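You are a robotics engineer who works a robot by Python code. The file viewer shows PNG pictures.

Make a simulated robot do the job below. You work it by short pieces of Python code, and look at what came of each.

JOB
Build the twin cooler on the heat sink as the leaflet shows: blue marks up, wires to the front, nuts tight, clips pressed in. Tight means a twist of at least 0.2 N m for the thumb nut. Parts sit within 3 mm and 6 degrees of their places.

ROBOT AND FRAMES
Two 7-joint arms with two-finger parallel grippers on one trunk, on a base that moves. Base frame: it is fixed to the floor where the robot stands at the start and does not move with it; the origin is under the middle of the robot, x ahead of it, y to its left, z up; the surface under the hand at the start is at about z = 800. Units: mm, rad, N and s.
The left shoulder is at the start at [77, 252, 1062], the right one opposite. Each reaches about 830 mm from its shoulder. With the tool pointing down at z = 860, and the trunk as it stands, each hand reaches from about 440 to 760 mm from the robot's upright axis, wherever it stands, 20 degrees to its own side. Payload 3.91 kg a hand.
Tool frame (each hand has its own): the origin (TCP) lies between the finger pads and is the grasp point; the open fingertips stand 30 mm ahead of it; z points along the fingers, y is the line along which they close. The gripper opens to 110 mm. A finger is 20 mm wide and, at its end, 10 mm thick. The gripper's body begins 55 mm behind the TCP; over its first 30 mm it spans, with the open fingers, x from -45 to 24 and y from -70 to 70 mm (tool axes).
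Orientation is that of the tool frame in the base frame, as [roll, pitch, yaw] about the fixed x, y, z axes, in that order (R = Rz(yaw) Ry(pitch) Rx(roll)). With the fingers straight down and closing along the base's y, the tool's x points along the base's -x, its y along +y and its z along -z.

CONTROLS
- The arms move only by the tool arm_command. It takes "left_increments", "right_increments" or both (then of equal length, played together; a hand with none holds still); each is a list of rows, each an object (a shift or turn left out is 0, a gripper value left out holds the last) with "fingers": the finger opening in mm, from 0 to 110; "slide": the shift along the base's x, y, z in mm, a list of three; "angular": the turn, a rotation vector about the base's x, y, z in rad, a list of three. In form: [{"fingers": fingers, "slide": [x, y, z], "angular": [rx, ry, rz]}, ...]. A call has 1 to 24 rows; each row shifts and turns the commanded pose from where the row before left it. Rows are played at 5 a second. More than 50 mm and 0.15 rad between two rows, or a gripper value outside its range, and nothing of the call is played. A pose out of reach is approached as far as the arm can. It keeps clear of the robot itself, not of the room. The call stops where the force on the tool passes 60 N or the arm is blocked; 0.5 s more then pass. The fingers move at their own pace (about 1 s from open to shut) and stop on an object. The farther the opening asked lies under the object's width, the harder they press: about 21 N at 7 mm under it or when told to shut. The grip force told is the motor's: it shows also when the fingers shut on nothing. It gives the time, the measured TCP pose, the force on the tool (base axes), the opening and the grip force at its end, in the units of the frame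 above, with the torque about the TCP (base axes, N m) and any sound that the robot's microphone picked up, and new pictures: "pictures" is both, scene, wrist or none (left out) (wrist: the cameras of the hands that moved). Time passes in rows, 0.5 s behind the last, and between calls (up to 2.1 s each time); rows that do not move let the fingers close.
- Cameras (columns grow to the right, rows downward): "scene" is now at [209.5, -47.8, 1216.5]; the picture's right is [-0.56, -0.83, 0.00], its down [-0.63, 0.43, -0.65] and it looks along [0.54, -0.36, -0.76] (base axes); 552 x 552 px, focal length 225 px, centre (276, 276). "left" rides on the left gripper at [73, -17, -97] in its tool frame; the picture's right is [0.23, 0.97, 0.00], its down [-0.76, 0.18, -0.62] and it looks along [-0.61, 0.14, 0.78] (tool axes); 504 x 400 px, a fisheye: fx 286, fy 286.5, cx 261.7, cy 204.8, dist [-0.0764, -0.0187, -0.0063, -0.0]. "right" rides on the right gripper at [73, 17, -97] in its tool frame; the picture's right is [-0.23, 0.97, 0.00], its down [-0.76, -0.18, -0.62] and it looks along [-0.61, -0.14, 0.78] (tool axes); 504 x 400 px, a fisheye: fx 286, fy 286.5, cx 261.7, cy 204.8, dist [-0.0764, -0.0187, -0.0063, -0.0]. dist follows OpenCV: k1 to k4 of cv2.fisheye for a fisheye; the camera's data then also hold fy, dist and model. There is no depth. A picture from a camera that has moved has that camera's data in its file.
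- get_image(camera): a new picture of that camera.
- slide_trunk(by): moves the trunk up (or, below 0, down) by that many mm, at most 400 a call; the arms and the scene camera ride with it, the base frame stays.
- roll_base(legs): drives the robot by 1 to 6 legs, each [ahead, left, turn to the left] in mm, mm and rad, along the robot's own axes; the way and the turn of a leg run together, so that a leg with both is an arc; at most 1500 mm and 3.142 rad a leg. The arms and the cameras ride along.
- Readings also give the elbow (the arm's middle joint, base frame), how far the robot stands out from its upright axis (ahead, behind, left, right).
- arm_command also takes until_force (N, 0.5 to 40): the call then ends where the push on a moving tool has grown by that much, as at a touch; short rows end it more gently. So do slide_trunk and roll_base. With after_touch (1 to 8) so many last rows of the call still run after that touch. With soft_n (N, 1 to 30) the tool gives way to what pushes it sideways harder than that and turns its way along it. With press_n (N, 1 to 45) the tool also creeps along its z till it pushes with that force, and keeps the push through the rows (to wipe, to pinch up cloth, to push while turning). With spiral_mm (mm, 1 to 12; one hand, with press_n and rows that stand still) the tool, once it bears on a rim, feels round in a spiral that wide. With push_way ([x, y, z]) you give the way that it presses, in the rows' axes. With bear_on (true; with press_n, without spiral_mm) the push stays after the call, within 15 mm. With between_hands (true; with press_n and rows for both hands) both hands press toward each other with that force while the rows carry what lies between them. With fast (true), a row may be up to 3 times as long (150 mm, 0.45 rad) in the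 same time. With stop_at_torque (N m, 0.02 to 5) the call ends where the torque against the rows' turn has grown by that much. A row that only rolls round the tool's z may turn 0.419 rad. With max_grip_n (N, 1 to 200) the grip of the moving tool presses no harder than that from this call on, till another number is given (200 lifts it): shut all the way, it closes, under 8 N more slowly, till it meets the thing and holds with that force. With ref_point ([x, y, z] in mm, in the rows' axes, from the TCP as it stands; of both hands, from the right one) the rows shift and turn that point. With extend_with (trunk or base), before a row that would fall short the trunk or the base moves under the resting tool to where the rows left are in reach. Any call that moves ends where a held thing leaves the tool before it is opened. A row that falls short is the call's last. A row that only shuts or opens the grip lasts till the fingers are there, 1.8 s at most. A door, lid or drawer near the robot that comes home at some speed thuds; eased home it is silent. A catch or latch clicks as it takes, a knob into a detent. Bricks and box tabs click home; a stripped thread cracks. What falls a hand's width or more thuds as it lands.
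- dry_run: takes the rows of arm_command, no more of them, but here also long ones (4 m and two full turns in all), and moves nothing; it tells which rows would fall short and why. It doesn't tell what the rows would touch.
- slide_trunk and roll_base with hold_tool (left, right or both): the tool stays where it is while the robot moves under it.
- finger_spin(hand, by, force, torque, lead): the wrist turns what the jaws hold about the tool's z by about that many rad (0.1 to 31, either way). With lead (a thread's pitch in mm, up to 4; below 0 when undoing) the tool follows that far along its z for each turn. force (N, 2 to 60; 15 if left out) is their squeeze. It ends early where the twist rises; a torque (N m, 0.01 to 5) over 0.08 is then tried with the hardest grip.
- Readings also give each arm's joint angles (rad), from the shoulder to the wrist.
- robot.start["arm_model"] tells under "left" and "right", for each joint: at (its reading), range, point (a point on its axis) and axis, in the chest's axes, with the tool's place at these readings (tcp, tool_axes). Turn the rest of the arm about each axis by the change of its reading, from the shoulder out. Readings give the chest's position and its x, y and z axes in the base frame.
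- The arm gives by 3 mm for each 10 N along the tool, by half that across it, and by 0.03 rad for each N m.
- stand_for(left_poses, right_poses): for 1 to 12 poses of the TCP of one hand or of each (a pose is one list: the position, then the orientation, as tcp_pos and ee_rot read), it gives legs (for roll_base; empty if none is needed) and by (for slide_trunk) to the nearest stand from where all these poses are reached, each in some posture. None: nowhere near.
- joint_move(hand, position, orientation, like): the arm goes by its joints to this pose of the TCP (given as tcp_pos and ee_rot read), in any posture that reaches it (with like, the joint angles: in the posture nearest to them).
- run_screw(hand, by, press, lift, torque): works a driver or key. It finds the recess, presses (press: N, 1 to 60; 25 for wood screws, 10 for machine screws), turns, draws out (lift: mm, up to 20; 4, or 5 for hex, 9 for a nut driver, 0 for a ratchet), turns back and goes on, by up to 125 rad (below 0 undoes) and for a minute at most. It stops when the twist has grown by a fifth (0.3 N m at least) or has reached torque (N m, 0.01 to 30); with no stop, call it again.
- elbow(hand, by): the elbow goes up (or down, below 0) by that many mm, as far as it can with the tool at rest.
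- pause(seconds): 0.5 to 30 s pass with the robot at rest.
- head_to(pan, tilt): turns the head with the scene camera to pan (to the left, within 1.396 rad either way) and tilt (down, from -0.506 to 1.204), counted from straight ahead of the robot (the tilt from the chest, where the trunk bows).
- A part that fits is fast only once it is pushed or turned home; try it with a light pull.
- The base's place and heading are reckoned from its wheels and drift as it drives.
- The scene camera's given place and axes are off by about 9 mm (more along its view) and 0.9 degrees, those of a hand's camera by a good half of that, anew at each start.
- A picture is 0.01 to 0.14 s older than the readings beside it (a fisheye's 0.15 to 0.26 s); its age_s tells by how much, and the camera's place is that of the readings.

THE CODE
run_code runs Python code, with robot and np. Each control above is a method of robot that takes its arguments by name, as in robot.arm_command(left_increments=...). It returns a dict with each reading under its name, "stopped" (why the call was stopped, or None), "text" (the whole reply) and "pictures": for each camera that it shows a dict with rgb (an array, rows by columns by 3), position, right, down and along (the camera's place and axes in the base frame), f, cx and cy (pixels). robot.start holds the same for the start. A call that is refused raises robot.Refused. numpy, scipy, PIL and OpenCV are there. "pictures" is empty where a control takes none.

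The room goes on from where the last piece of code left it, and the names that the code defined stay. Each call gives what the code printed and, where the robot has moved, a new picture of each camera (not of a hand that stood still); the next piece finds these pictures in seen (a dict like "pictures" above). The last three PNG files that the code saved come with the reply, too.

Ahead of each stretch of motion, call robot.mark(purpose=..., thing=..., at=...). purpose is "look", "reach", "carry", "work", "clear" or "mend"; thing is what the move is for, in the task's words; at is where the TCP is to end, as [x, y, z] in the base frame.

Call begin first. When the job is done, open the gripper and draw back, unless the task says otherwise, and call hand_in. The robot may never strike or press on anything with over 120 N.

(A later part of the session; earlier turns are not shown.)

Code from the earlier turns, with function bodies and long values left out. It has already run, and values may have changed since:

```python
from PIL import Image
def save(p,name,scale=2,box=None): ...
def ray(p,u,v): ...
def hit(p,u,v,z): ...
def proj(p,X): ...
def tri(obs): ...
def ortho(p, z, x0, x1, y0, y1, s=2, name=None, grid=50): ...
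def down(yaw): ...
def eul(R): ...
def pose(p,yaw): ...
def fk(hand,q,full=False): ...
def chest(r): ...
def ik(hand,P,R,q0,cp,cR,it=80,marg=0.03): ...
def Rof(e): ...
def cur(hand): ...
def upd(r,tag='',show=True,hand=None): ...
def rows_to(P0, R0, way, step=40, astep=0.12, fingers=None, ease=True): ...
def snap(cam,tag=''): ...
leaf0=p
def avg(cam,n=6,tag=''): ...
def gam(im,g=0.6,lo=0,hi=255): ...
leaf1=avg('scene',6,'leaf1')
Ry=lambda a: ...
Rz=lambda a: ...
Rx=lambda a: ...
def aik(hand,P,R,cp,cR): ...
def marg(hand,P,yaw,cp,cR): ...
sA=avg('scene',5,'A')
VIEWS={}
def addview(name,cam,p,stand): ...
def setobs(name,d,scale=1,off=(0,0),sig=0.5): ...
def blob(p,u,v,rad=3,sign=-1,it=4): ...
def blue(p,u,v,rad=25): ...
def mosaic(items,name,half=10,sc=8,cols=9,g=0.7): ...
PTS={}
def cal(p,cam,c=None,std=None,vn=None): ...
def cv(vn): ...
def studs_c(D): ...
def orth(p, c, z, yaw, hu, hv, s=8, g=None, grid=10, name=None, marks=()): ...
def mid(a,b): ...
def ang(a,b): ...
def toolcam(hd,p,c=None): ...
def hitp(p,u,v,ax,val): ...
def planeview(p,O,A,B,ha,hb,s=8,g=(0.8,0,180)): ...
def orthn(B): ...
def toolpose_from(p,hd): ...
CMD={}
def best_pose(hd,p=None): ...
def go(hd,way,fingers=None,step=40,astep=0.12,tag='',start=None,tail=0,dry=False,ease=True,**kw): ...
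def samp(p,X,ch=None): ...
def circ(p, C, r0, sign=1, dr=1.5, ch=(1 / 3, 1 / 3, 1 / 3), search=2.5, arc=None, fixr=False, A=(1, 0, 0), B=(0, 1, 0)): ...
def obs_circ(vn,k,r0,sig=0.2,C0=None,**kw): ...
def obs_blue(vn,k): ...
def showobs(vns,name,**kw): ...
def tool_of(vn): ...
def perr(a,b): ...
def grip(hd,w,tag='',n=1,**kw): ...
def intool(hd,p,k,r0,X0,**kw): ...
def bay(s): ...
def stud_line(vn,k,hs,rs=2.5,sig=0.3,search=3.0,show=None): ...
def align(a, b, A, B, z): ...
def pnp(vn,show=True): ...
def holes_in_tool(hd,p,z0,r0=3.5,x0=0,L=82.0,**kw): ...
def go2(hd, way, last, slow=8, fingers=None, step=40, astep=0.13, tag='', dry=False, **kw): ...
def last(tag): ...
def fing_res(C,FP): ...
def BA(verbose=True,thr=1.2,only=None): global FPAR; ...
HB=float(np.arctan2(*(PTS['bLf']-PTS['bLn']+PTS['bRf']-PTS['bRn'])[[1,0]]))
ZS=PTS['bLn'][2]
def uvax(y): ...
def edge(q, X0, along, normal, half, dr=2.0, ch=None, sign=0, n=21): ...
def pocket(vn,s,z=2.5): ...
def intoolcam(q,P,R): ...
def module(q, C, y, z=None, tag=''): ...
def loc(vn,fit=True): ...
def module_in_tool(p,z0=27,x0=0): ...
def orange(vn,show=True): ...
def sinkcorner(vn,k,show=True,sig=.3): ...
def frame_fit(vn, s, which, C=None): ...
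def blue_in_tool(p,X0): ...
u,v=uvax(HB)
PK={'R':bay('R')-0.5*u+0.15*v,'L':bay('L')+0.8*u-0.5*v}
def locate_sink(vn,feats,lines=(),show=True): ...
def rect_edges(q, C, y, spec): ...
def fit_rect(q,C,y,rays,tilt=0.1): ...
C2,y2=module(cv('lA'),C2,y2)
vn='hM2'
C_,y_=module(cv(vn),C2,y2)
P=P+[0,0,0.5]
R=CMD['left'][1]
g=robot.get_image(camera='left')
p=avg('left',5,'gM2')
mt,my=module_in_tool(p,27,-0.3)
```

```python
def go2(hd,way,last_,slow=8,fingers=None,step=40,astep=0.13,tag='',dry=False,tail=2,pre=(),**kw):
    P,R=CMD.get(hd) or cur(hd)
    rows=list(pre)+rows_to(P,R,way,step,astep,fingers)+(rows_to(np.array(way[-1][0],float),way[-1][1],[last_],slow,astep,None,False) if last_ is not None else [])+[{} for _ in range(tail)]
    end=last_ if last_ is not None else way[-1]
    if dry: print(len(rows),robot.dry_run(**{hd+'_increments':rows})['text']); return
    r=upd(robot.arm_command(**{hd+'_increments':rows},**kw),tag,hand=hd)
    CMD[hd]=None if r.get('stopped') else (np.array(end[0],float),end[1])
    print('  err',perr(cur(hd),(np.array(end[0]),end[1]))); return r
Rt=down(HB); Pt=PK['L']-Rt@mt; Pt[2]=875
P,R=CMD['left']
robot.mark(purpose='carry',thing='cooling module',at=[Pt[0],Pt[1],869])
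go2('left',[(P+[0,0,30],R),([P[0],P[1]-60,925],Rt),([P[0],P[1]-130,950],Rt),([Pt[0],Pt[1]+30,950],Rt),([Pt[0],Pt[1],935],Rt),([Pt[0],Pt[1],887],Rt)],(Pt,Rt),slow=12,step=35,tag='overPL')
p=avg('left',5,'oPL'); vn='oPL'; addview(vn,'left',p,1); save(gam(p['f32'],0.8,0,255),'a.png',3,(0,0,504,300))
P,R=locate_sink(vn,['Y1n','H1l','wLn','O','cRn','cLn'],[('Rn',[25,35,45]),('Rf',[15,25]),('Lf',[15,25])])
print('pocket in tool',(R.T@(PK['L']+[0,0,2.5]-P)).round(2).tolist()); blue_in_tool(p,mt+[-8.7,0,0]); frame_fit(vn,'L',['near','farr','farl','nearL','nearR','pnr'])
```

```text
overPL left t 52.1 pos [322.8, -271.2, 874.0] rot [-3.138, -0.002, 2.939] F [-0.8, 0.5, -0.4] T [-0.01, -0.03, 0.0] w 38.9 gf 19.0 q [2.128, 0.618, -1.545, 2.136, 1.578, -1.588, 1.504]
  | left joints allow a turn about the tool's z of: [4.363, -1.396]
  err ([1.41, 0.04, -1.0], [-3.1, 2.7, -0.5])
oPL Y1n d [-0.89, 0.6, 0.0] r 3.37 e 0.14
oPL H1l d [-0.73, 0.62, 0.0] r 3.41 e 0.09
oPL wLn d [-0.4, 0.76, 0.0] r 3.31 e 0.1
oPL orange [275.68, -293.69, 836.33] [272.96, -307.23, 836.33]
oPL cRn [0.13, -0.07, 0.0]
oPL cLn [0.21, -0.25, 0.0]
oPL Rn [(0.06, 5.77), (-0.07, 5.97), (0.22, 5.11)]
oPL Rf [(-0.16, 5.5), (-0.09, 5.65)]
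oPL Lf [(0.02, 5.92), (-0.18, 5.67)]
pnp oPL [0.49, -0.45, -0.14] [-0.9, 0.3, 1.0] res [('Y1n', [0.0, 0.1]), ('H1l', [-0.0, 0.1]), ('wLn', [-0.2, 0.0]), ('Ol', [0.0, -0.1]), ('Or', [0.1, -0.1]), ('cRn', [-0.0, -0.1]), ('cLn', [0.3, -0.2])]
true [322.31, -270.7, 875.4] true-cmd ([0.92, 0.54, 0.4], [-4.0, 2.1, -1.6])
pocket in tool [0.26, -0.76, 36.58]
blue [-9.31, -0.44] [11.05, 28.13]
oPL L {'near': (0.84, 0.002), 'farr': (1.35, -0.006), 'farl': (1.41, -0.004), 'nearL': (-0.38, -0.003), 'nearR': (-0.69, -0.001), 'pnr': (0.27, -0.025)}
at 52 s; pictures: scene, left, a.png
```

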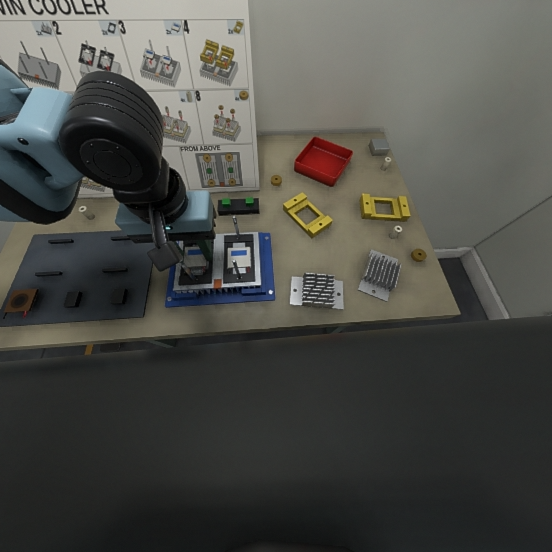

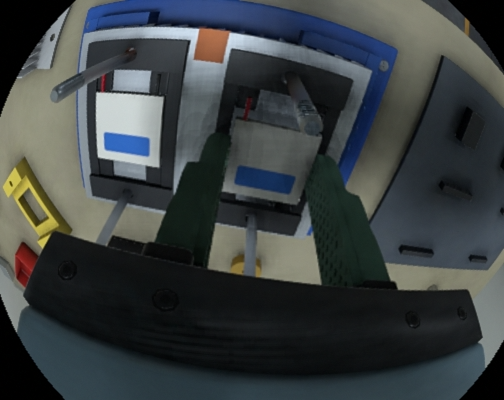

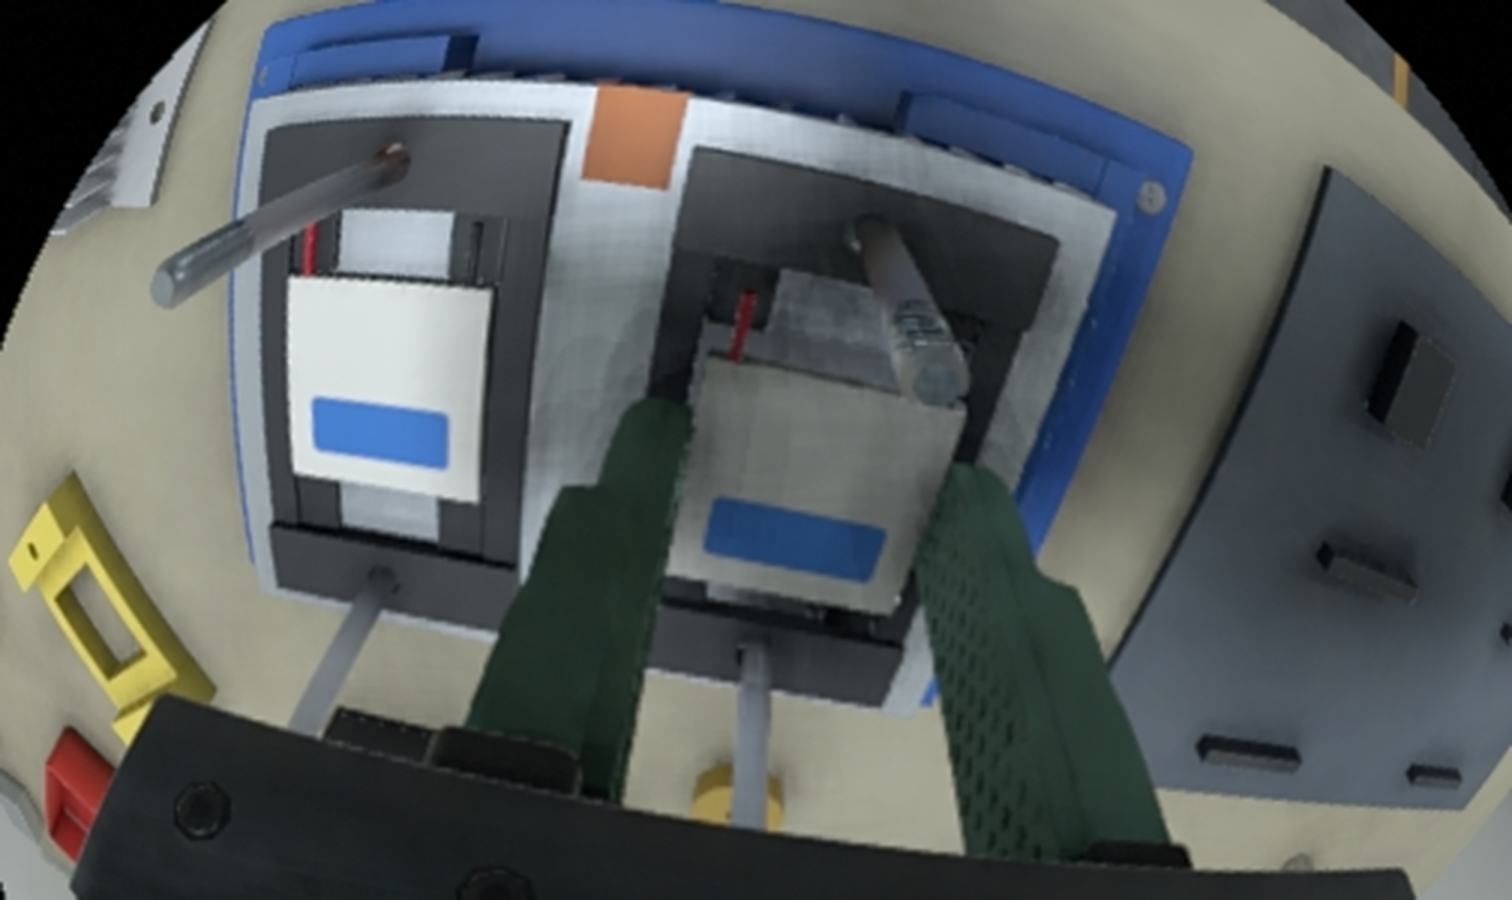

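```python
CMD['left']=(P+[-0.3,-0.05,0],R); Pt=PK['L']-Rt@mt
robot.mark(purpose='carry',thing='cooling module',at=[Pt[0],Pt[1],869])
r=go('left',[([Pt[0],Pt[1],873],Rt),([Pt[0],Pt[1],867.5],Rt)],step=2.0,ease=False,tag='lowerM2',until_force=3,tail=2)
p=avg('left',5,'dPL'); vn='dPL'; addview(vn,'left',p,1); save(gam(p['f32'],0.8,0,255),'a.png',5,(170,30,400,260))
P,R=locate_sink(vn,['Y1n','H1l','wLn','O','cRn','cLn'],[('Rn',[25,35,45]),('Rf',[15,25])],show=False)
print('pocket floor in tool',(R.T@(PK['L']-P)).round(2).tolist()); blue_in_tool(p,mt+[-8.7,0,0])
orth(cv(vn),PK['L'],ZS+4.5,HB,40,32,12,(0.7,10,200),name='b.png');
```

```text
lowerM2 left t 53.8 pos [320.7, -270.7, 868.8] rot [3.136, 0.002, 2.94] F [0.4, 0.8, 1.1] T [-0.02, -0.01, 0.01] w 38.9 gf 19.2 q [2.119, 0.611, -1.555, 2.136, 1.562, -1.588, 1.515]
STOPPED stopped in row 6 (left hand): the force on the tool changed by as much as was asked; the commanded pose now lies on the row's line, as far along as the tool got
  | left joints allow a turn about the tool's z of: [4.363, -1.396]
  | stopped in row 6 (left hand): the force on the tool changed by as much as was asked; the commanded pose now lies on the row's line, as far along as the tool got
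  err [-0.69, 0.54, 1.3] [5.1, -3.1, 0.5]
dPL Y1n d [0.43, -1.7, 0.0] r 3.28 e 0.15
dPL H1l d [-0.05, -1.26, 0.0] r 3.54 e 0.08
dPL wLn d [0.01, 0.14, 0.0] r 3.39 e 0.11
dPL Rn [(-0.02, 5.86), (-0.05, 5.95), (0.19, 5.21)]
dPL Rf [(-0.2, 5.52), (-0.08, 5.69)]
pnp dPL [-0.01, 0.59, -0.83] [-0.7, 0.3, -0.3] res [('Y1n', [0.1, 0.1]), ('H1l', [0.0, 0.0]), ('wLn', [-0.3, 0.1]), ('Ol', [0.1, -0.1]), ('Or', [0.0, -0.0]), ('cRn', [-0.1, -0.1]), ('cLn', [0.4, -0.2])]
true [321.18, -271.58, 869.16] true-cmd None
pocket floor in tool [-0.66, 0.01, 32.84]
blue [-9.37, -0.43] [11.1, 28.17]
at 54 s; pictures: scene, left, a.png, b.png
```

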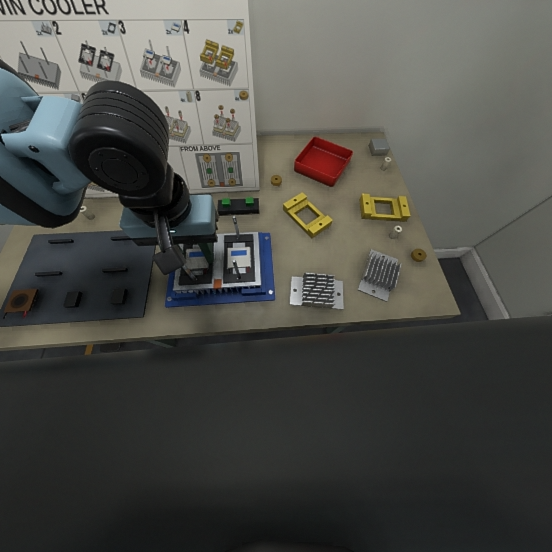

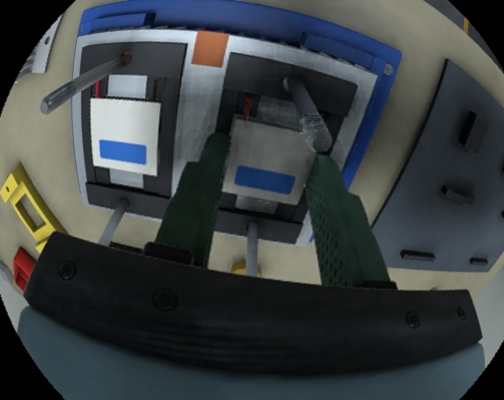

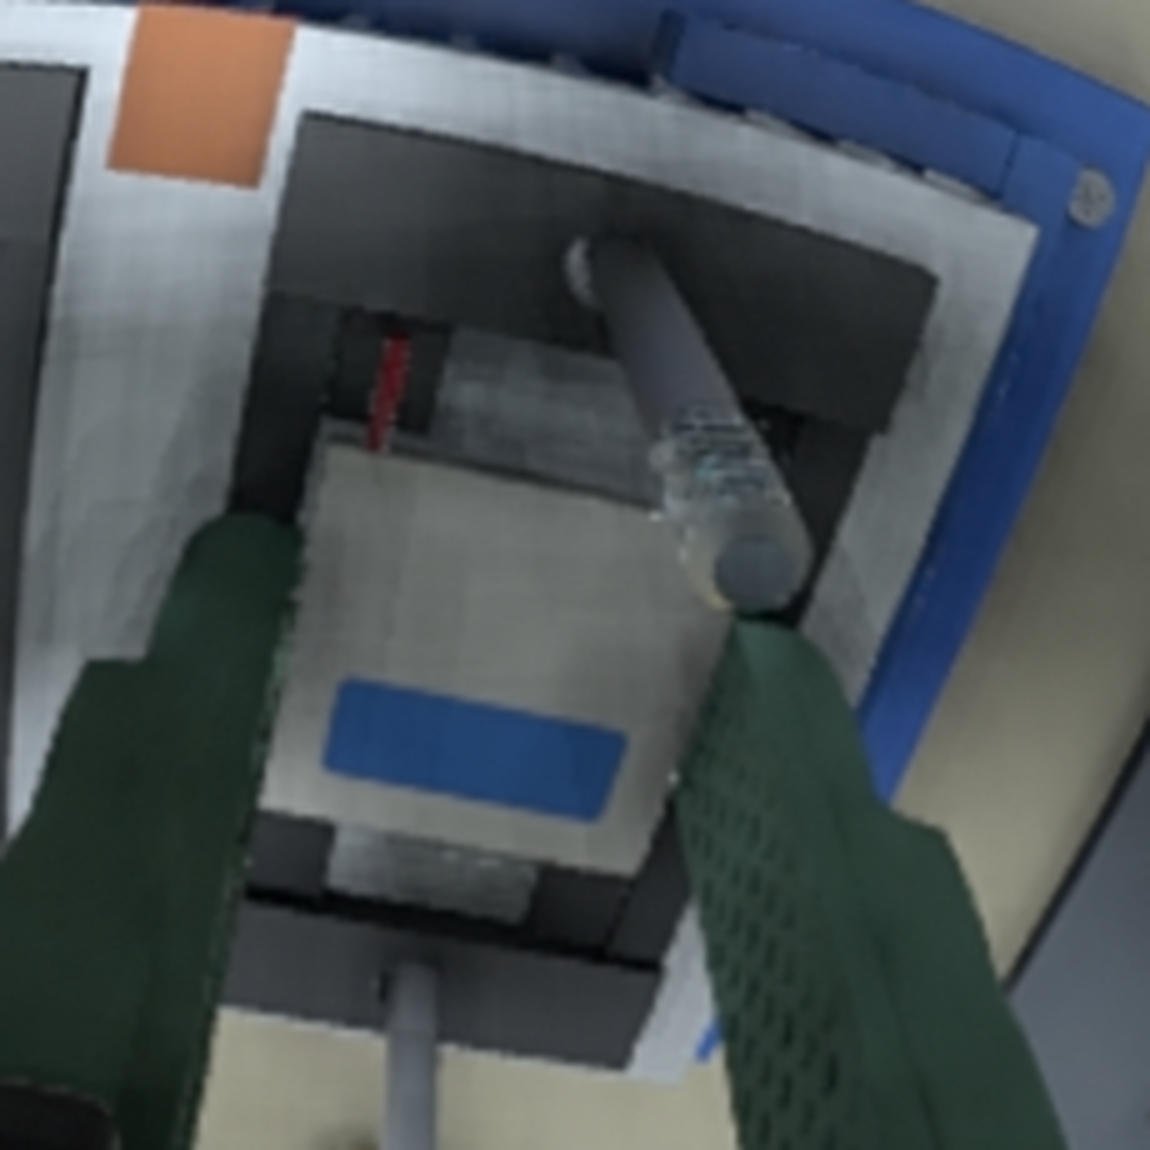

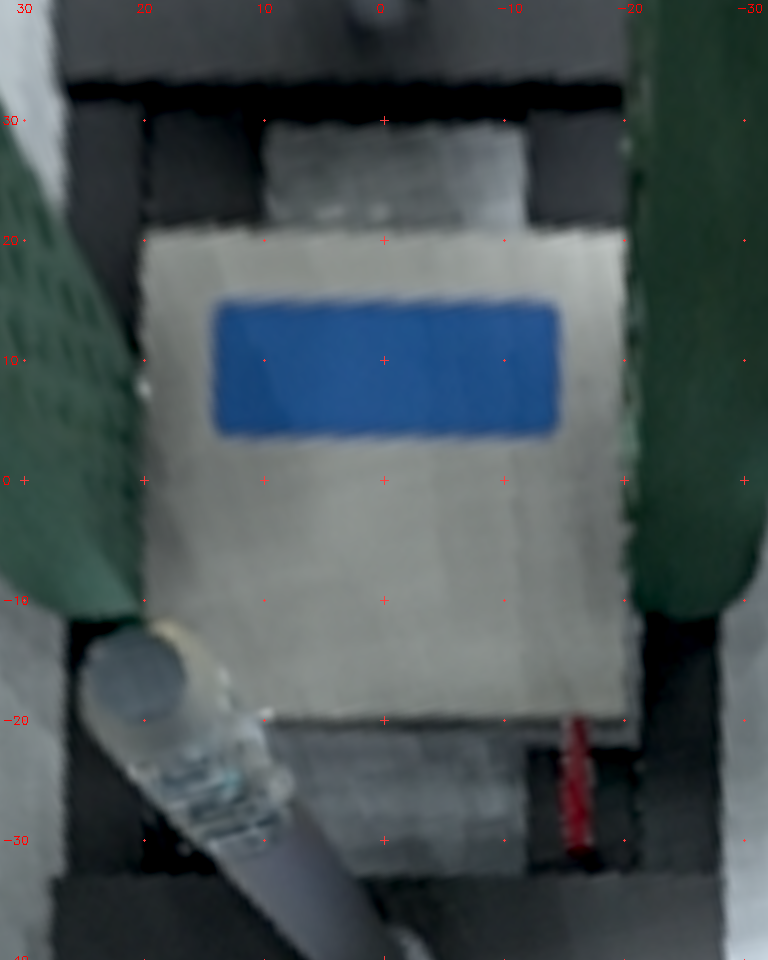

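```python
CMD['left']=(P,Rt)
robot.mark(purpose='clear',thing='cooling module',at=[P[0],P[1],948])
r=go2('left',[([P[0],P[1],948],Rt)],None,fingers=54,step=35,tag='up',pre=[{'fingers':47}])
p=avg('left',5,'uPL'); vn='uPL'; addview(vn,'left',p,1); save(gam(p['f32'],0.8,0,255),'a.png',6,(110,0,370,190))
P,R=locate_sink(vn,['Y1n','Y1f','H1l','wLn','wLf','N1','V2','O','cRn','cLn','cLf'],[('Lf',[25,35,45])],show=False)
C_,y_=module(cv(vn),PK['L']+[0,0,4.5],HB); d=C_-PK['L']; print(d@u,d@v)
for k in ['Y1n','Y1f','Y2l','Y2r']: print(k,PTS[k])
c=mid('Y1n','Y1f'); y=ang('Y1n','Y1f'); print(c,y)
Image.fromarray(np.hstack([orth(cv(v_),c,c[2],y,60,40,7,(0.8,10,240)) for v_ in ['uL','uR','sA']])).save('b.png')
uu,vv=uvax(y)
Image.fromarray(np.vstack([planeview(cv(v_),c*[1,1,0]+28*vv,uu,[0,0,-1],(-60,60),(-828,-796),12,(0.8,5,240)) for v_ in ['uL','dL','lA']])).save('c.png')
```

```text
up left t 55.6 pos [319.1, -271.5, 948.0] rot [3.136, 0.002, 2.941] F [0.6, 0.2, -0.3] T [-0.01, 0.01, -0.02] w 54.1 gf 0.0 q [2.239, 0.599, -1.429, 2.107, 1.747, -1.703, 1.515]
  | left joints allow a turn about the tool's z of: [4.538, -1.571]
  err ([-2.08, 0.08, 0.0], [5.1, -3.1, 1.5])
uPL Y1n d [-1.43, -0.34, 0.0] r 3.4 e 0.07
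uPL Y1f d [-1.04, -0.24, 0.0] r 3.41 e 0.09
uPL H1l d [-1.91, -0.03, 0.0] r 3.52 e 0.08
uPL wLn d [-1.39, 0.92, 0.0] r 3.6 e 0.1
uPL wLf d [-0.48, 0.49, 0.0] r 3.53 e 0.16
uPL N1 d [-0.74, 0.55, 0.0] r 2.91 e 0.1
uPL V2 d [0.65, 2.37, 0.0] r 7.97 e 0.28
uPL Lf [(-0.11, 5.28), (0.11, 5.83), (-0.05, 5.71)]
pnp uPL [1.53, -0.08, -1.16] [-1.7, -0.1, 0.6] res [('Y1n', [-0.0, 0.1]), ('Y1f', [-0.1, -0.0]), ('H1l', [-0.1, 0.2]), ('wLn', [-0.1, 0.0]), ('wLf', [0.2, -0.2]), ('N1', [-0.2, 0.1]), ('V2', [-0.2, -0.1]), ('Ol', [0.2, 0.1]), ('Or', [-0.2, 0.1]), ('cRn', [0.1, -0.1]), ('cLn', [-0.0, 0.2]), ('cLf', [0.3, -0.1])]
true [320.12, -271.23, 948.72] true-cmd ([-1.05, 0.34, 0.72], [4.3, -0.9, -0.5])
 module [322.16, -271.96, 840.82] yaw -0.2205 size 40.17 40.87 slopes [-0.002, -0.021, 0.008, -0.026]
0.41952864227269965 -0.3429713596703197
Y1n [ 350.  -525.5  819.6]
Y1f [ 425.7 -494.2  819.6]
Y2l [ 376.4 -645.1  819.6]
Y2r [ 348.7 -722.2  819.6]
[ 387.8 -509.8  819.6] 0.39175025890998144
at 56 s; pictures: scene, left, a.png, b.png, c.png
```

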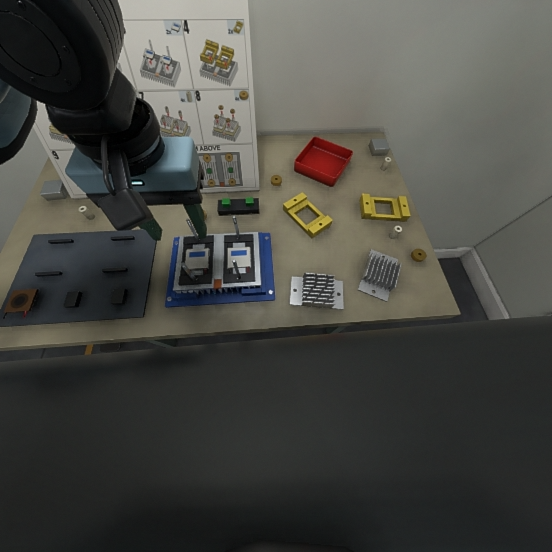

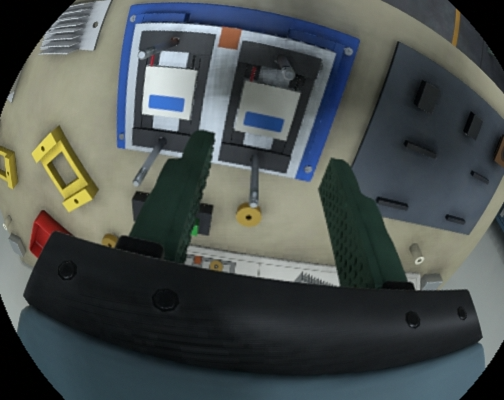

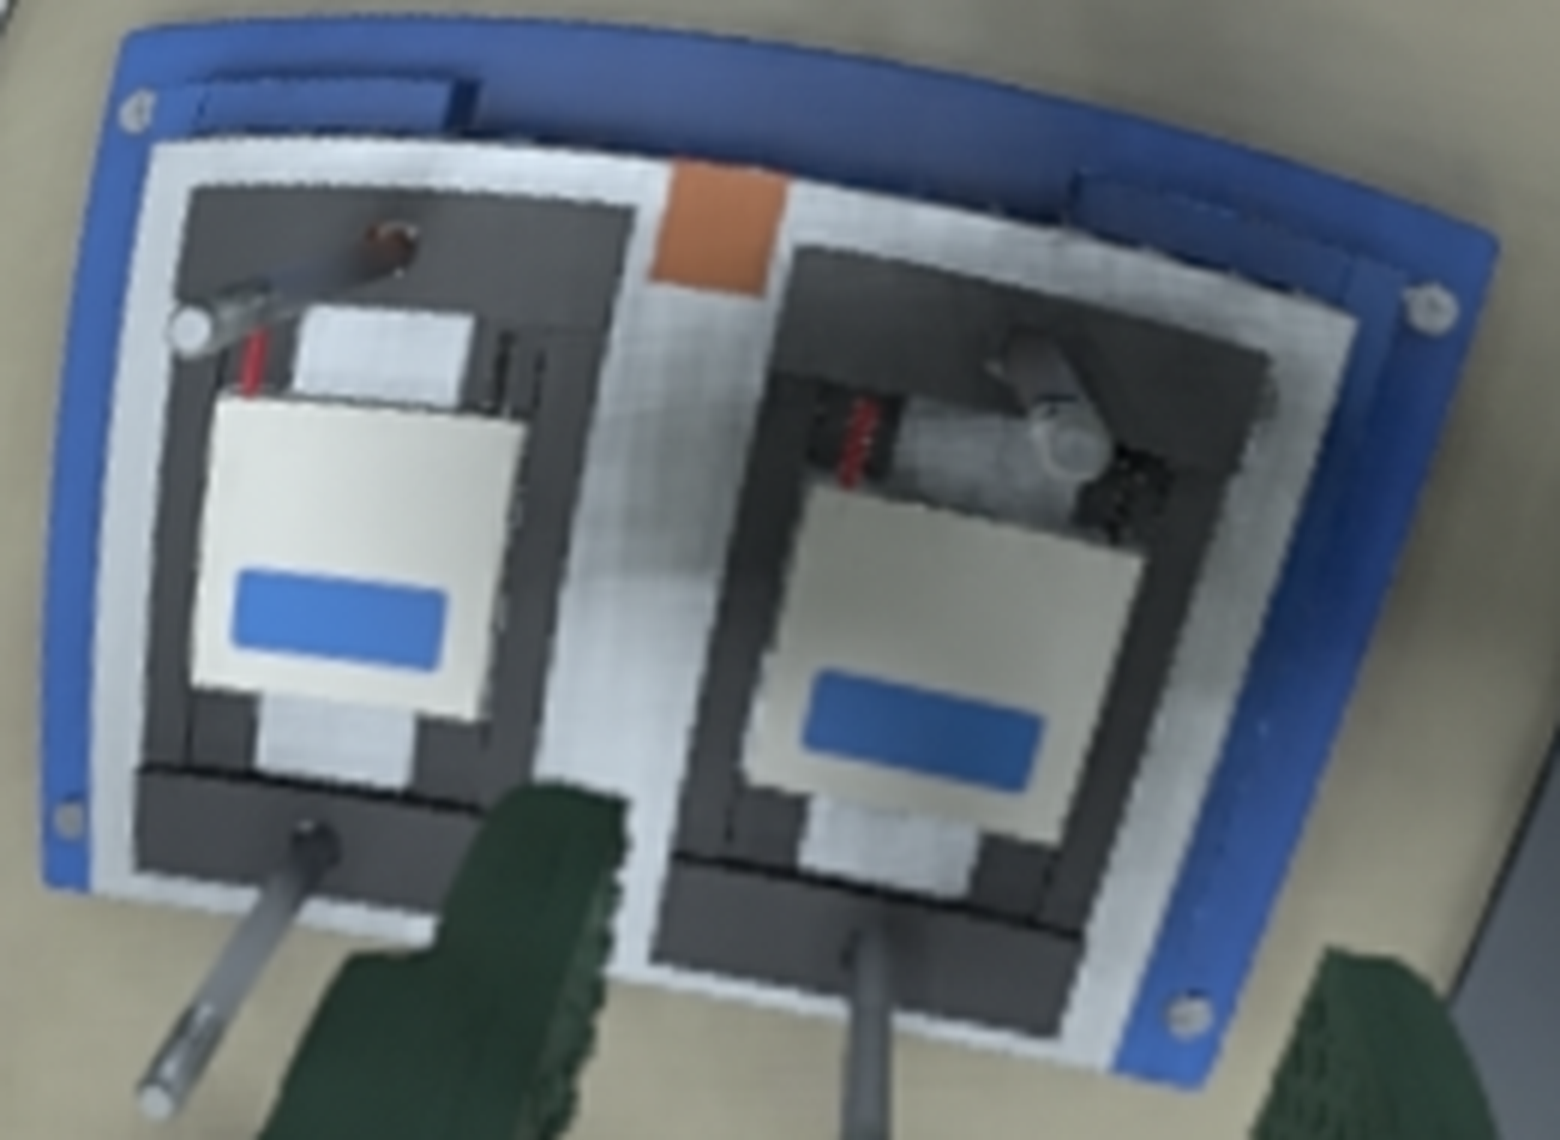

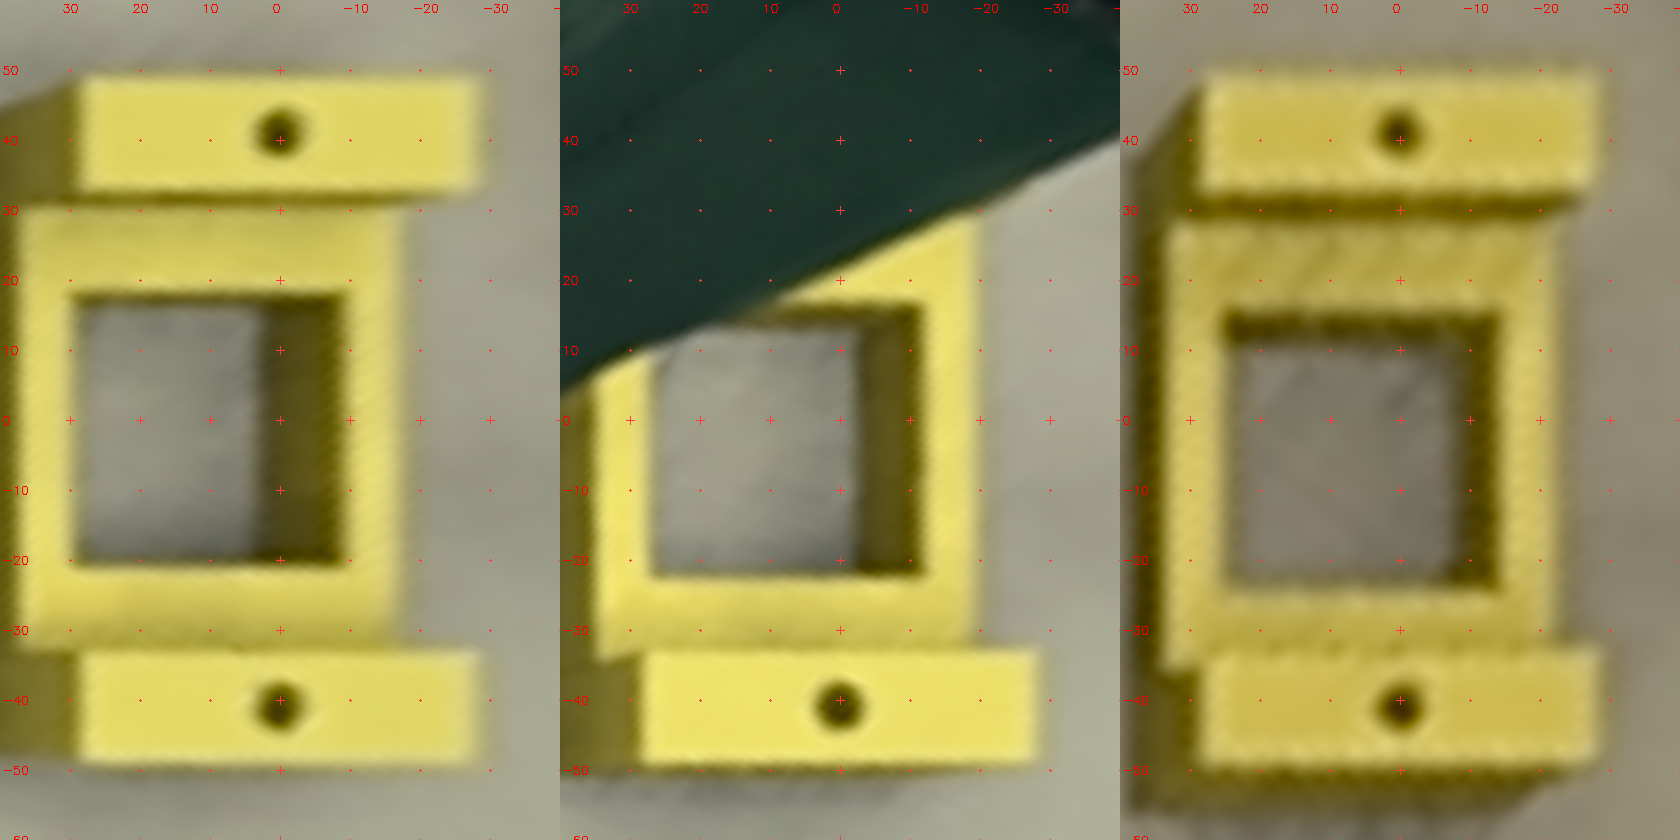

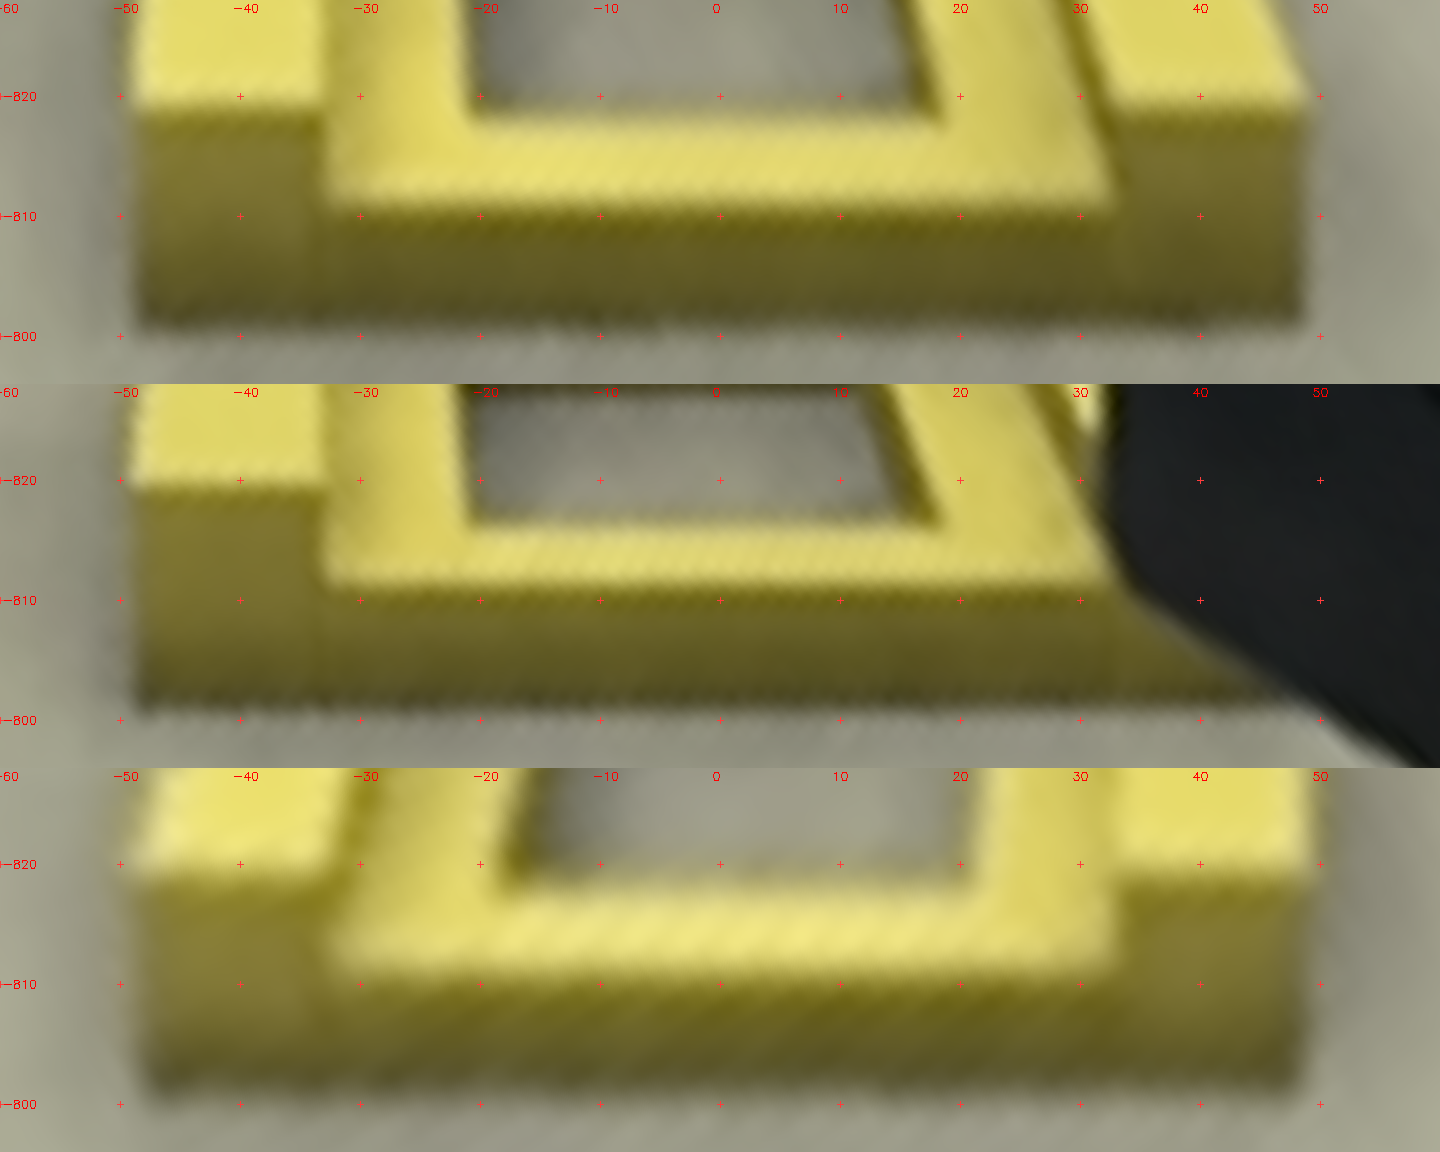

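```python
# scene views s0 (leaf0), s1 (leaf1) get their own feature marks
setobs('s0',dict(F1n=(253.5,351.5),F1f=(244.5,317),F2n=(187,379),F2f=(181,336)))
def autoobs(vn,keys,rad):
    q=cv(vn)
    for k in keys:
        uv=proj(q,PTS[k])
        if k[0]=='M': uv=blue(VIEWS[vn]['p'],*uv)
        else: uv=blob(VIEWS[vn]['p'],*uv,rad if k[0]!='V' and k[0]!='N' else rad*.75)
        VIEWS[vn]['obs'][k]=[uv[0],uv[1],.3]
VIEWS['s0']['obs']={}
for vn in ['s0','s1']:
    autoobs(vn,['F1n','F1f','F2n','F2f','M1','M2','V1','V2','N1','N2','Y1n','Y1f'],2.2); pnp(vn)
save(leaf1,'a.png',10,(225,130,300,230)); save(leaf0,'b.png',10,(110,235,200,320)); save(sA,'c.png',10,(350,120,420,190))
```

```text
pnp s0 [0.22, -0.36, 0.11] [-0.4, 0.1, -0.3] res [('F1n', [-0.2, -0.0]), ('F1f', [0.0, 0.1]), ('F2n', [-0.3, -0.0]), ('F2f', [0.2, 0.3]), ('M1', [0.2, -0.2]), ('M2', [0.1, -0.2]), ('V1', [-0.2, 0.0]), ('V2', [-0.1, 0.0]), ('N1', [0.0, -0.1]), ('N2', [0.2, 0.1]), ('Y1n', [0.0, -0.1]), ('Y1f', [0.1, 0.1])]
pnp s1 [0.17, 0.07, 0.18] [-0.2, -0.2, 0.0] res [('F1n', [-0.1, 0.0]), ('F1f', [-0.4, 0.3]), ('F2n', [-0.2, 0.0]), ('F2f', [0.2, 0.0]), ('M1', [0.2, -0.1]), ('M2', [0.0, -0.1]), ('V1', [0.1, -0.1]), ('V2', [-0.0, -0.0]), ('N1', [0.1, -0.0]), ('N2', [0.1, 0.1]), ('Y1n', [-0.1, -0.2]), ('Y1f', [0.1, 0.0])]
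at 56 s; pictures: a.png, b.png, c.png
```

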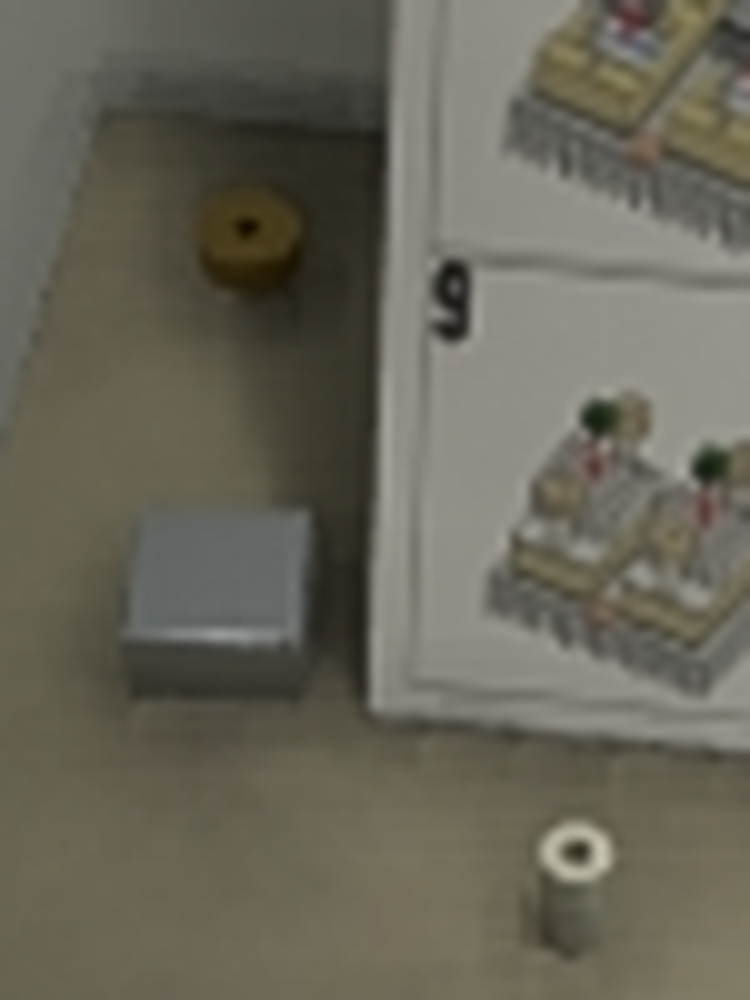

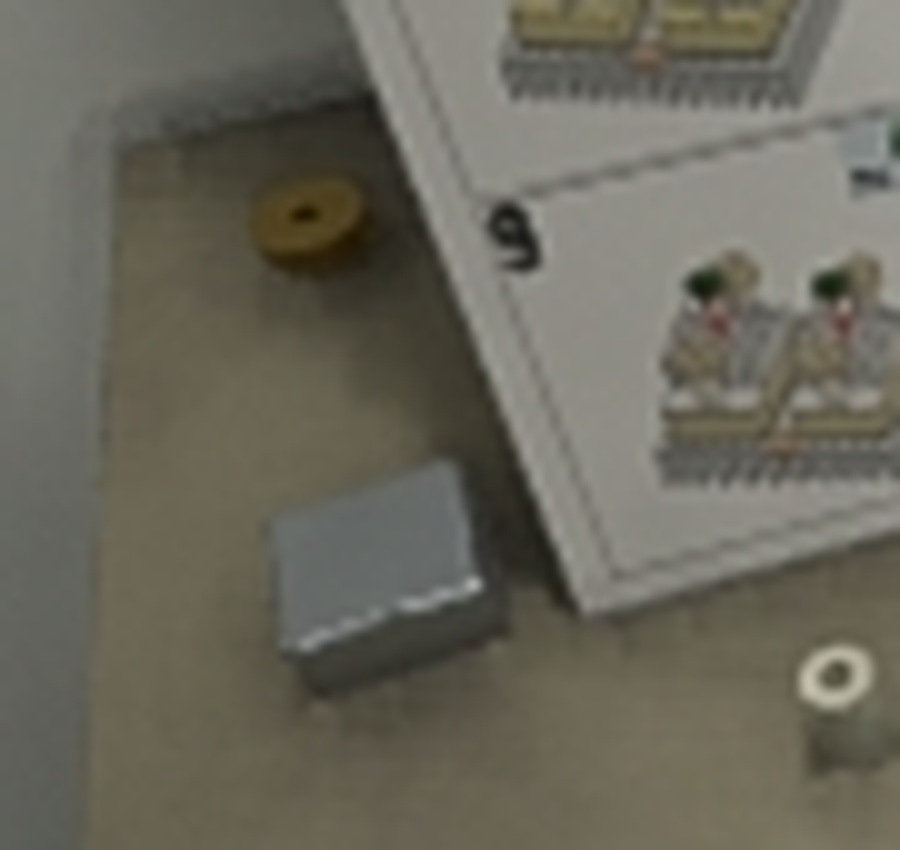

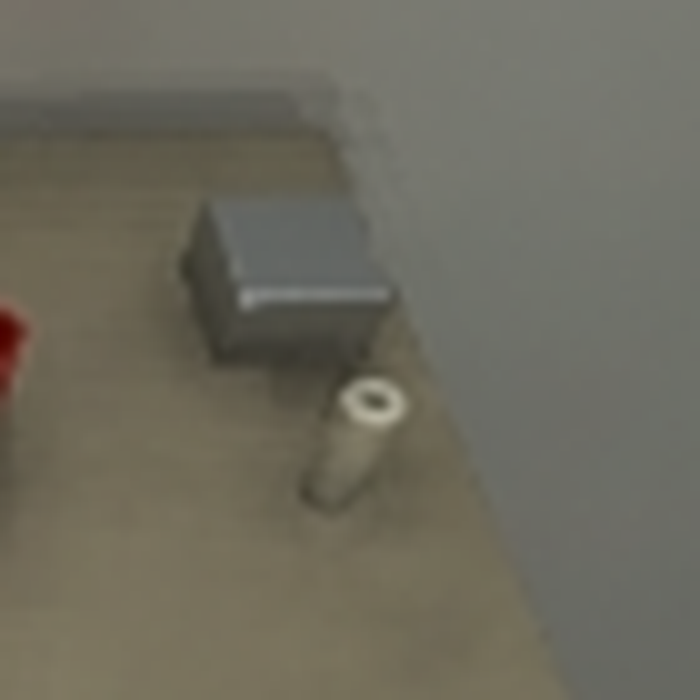

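```python
ZT=801.3
def px(off,sc,X,Y): return off[0]+X/sc-.5,off[1]+Y/sc-.5
s1c,s0c,sAc=cv('s1'),cv('s0'),cv('sA')
o1=(225,130); o0=(110,235); oA=(350,120)
print('B1 bottom near',hit(s1c,*px(o1,10,130,698),ZT),hit(s1c,*px(o1,10,305,697),ZT),hit(s0c,*px(o0,10,313,697),ZT),hit(s0c,*px(o0,10,507,630),ZT))
for z in [819.3,820.3,821.3]:
    print(z,'B1 top',[hit(s1c,*px(o1,10,*a_),z)[:2].round(1).tolist() for a_ in [(122,638),(308,642),(313,510),(140,513)]],[hit(cv('l0'),a_[0]/3-.5,a_[1]/3-.5,z)[:2].round(1).tolist() for a_ in [(890,674),(822,653),(803,706),(866,723)]])
print('B2 bottom',[hit(sAc,*px(oA,10,*a_),ZT).round(1).tolist() for a_ in [(180,268),(215,362),(365,355)]])
print('B2 top',[hit(sAc,*px(oA,10,*a_),820.3)[:2].round(1).tolist() for a_ in [(243,300),(397,293),(355,200),(207,202)]])
print('N4',hit(s1c,*px(o1,10,247,228),PTS['N1'][2]),hit(s0c,*px(o0,10,306,214),PTS['N1'][2]),hit(cv('l0'),775/3,808/3,PTS['N1'][2]))
print('table far-left',hit(s1c,*px(o1,10,103,112),ZT),hit(s0c,*px(o0,10,118,148),ZT),'far-right',hit(sAc,*px(oA,10,330,130),ZT))
LBL=hit(s1c,*px(o1,10,370,714),ZT); LBR=hit(s1c,230+1092/5-.5,10+1050/5-.5,ZT); print('leaflet bottom',LBL,hit(s0c,*px(o0,10,582,616),ZT),LBR,hit(sAc,649/2.5-.5,477/2.5-.5,ZT))
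print('top right',tri([(s0c,130+768/4-.5,100+81/4-.5),(s1c,551,21.5)]), 'top left',tri([(s0c,108.5,143),(s1c,269.5,0.5)]))
print('inner TR',tri([(s0c,120+997/5-.5,110+135/5-.5),(sAc,611/2.5-.5,52/2.5-.5)]),'inner midR',tri([(s0c,120+1013/5-.5,110+345/5-.5),(sAc,621/2.5-.5,226/2.5-.5),(s1c,230+1334/5-.5,10+554/5-.5)]))
print('grid 1|2 top',tri([(s0c,120+308/5-.5,110+226/5-.5),(sAc,135/2.5-.5,60/2.5-.5),(s1c,230+533/5-.5,10+132/5-.5)]))
```

```text
B1 bottom near [582.7  38.  801.3] [580.3  -2.3 801.3] [585.1  38.7 801.3] [580.5  -1.3 801.3]
819.3 B1 top [[583.1, 37.4], [579.3, -4.1], [619.6, -7.1], [621.1, 32.8]] [[583.7, 37.2], [577.6, -2.7], [618.0, -3.0], [623.1, 35.4]]
820.3 B1 top [[582.1, 37.3], [578.3, -4.1], [618.5, -7.1], [620.0, 32.7]] [[582.9, 36.8], [576.8, -2.9], [617.1, -3.2], [622.1, 35.0]]
821.3 B1 top [[581.1, 37.1], [577.3, -4.1], [617.4, -7.1], [618.9, 32.6]] [[582.0, 36.4], [576.0, -3.2], [616.1, -3.5], [621.2, 34.7]]
B2 bottom [[571.6, -749.7, 801.3], [535.4, -742.5, 801.3], [527.8, -782.5, 801.3]]
B2 top [[533.7, -741.0], [526.2, -780.9], [561.9, -787.4], [570.8, -749.0]]
N4 [724.4   5.1 813.5] [724.4   4.6 813.5] [719.5   4.7 813.5]
table far-left [788.9  42.6 801.3] [791.6  42.2 801.3] far-right [ 614.2 -816.5  801.3]
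leaflet bottom [574.3 -17.  801.3] [575.4 -16.3 801.3] [ 492.5 -433.2  801.3] [ 492.8 -429.2  801.3]
top right (array([ 698.4, -517. , 1045.4]), [2.76, 2.76]) top left (array([ 713.6,  -47.1, 1067.2]), [0.13, 0.13])
inner TR (array([ 622.6, -447.8, 1039. ]), [0.47, 0.47]) inner midR (array([ 579.2, -437.3,  963.2]), [0.52, 0.02, 0.53])
grid 1|2 top (array([ 684.5, -152.3, 1037.2]), [1.71, 0.58, 1.68])
at 56 s; pictures: none, as the robot has not moved
```

```python
def rows_for(hd,way,last_=None,slow=8,fingers=None,step=40,astep=0.13,pre=()):
    P,R=CMD.get(hd) or cur(hd)
    return list(pre)+rows_to(P,R,way,step,astep,fingers)+(rows_to(np.array(way[-1][0],float),way[-1][1],[last_],slow,astep,None,False) if last_ is not None else [])
def both(rl,rr,endl,endr,tag='',dry=False,tail=2,**kw):
    n=max(len(rl),len(rr))+tail; rl=rl+[{} for _ in range(n-len(rl))]; rr=rr+[{} for _ in range(n-len(rr))]
    if dry: print(n,robot.dry_run(left_increments=rl,right_increments=rr)['text']); return
    r=upd(robot.arm_command(left_increments=rl,right_increments=rr,**kw),tag)
    for hd,e in [('left',endl),('right',endr)]:
        CMD[hd]=None if r.get('stopped') else (np.array(e[0],float),e[1]); print(hd,'err',perr(cur(hd),(np.array(e[0]),e[1])))
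    return r
CMD['right']=tool_of('rA'); print(CMD['right'][0],cur('right')[0])
P,R=CMD['left']; CMD['left']=(P+[-0.7,0.2,0.5],R)
RB=down(-0.1-np.pi/2)@Ry(-0.22); eL=([555,55,950],RB)
rl=rows_for('left',[([400,-130,975],down(-0.7)),eL],fingers=60,step=45)
c=mid('Y1n','Y1f'); y=ang('Y1n','Y1f'); eR=([c[0],c[1],875],down(y))
rr=rows_for('right',[([c[0]-25,c[1]-15,935],down(y)),eR],fingers=76,step=42)
both(rl,rr,eL,eR,dry=True)
robot.mark(purpose='reach',thing='yellow frame',at=[c[0],c[1],833])
both(rl,rr,eL,eR,tag='toY1')
pr=avg('right',6,'hY1'); addview('hY1','right',pr,1); pl_=avg('left',5,'lB'); addview('lB','left',pl_,1); ps=avg('scene',3,'sB')
save(gam(pr['f32'],0.8,0,255),'a.png',3,(0,0,504,300)); save(gam(pl_['f32'],0.8,0,255),'b.png',3,(0,0,504,300)); save(gam(ps['f32'],0.7,0,220),'c.png',3,(0,0,552,330))
```

```text
[  67.5 -701.6 1144.2] [  66.5 -701.8 1144.7]
15 right hand would fall short: row 11, 12, 13 (row 11: joint 2 at its end (1 is at the shoulder); short by 6.0 mm and 0.017 rad; another posture of the arm reaches the last pose; with extend_with the robot looks for a place from which the rows are in reach)
toY1 left t 58.6 pos [525.2, 19.5, 955.8] rot [-3.126, 0.185, 1.656] F [0.1, 0.3, 0.1] T [0.01, 0.01, -0.01] w 59.9 gf 0.1 q [2.149, 1.091, -1.332, 1.405, 1.696, -1.726, -0.955]
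toY1 right t 58.6 pos [359.2, -526.6, 935.5] rot [3.136, -0.001, -2.76] F [0.5, 0.5, 0.1] T [0.01, -0.02, -0.03] w 75.8 gf 0.0 q [-0.826, 2.559, 1.543, 1.815, 1.737, -1.6, 0.66]
  | right hand out of reach, approached as far as the arm can: row 11 (row 11: joint 2 at its end (1 is at the shoulder); short by 10.0 mm and 0.017 rad)
  | left joints allow a turn about the tool's z of: [1.92, -3.84]
  | right joints allow a turn about the tool's z of: [2.269, -3.665]
left err ([-29.8, -35.5, 5.8], [35.2, 15.0, 182.0])
right err ([-28.63, -16.78, 60.5], [4.8, 3.0, -10.2])
at 59 s; pictures: scene, right, left, a.png, b.png, c.png
```

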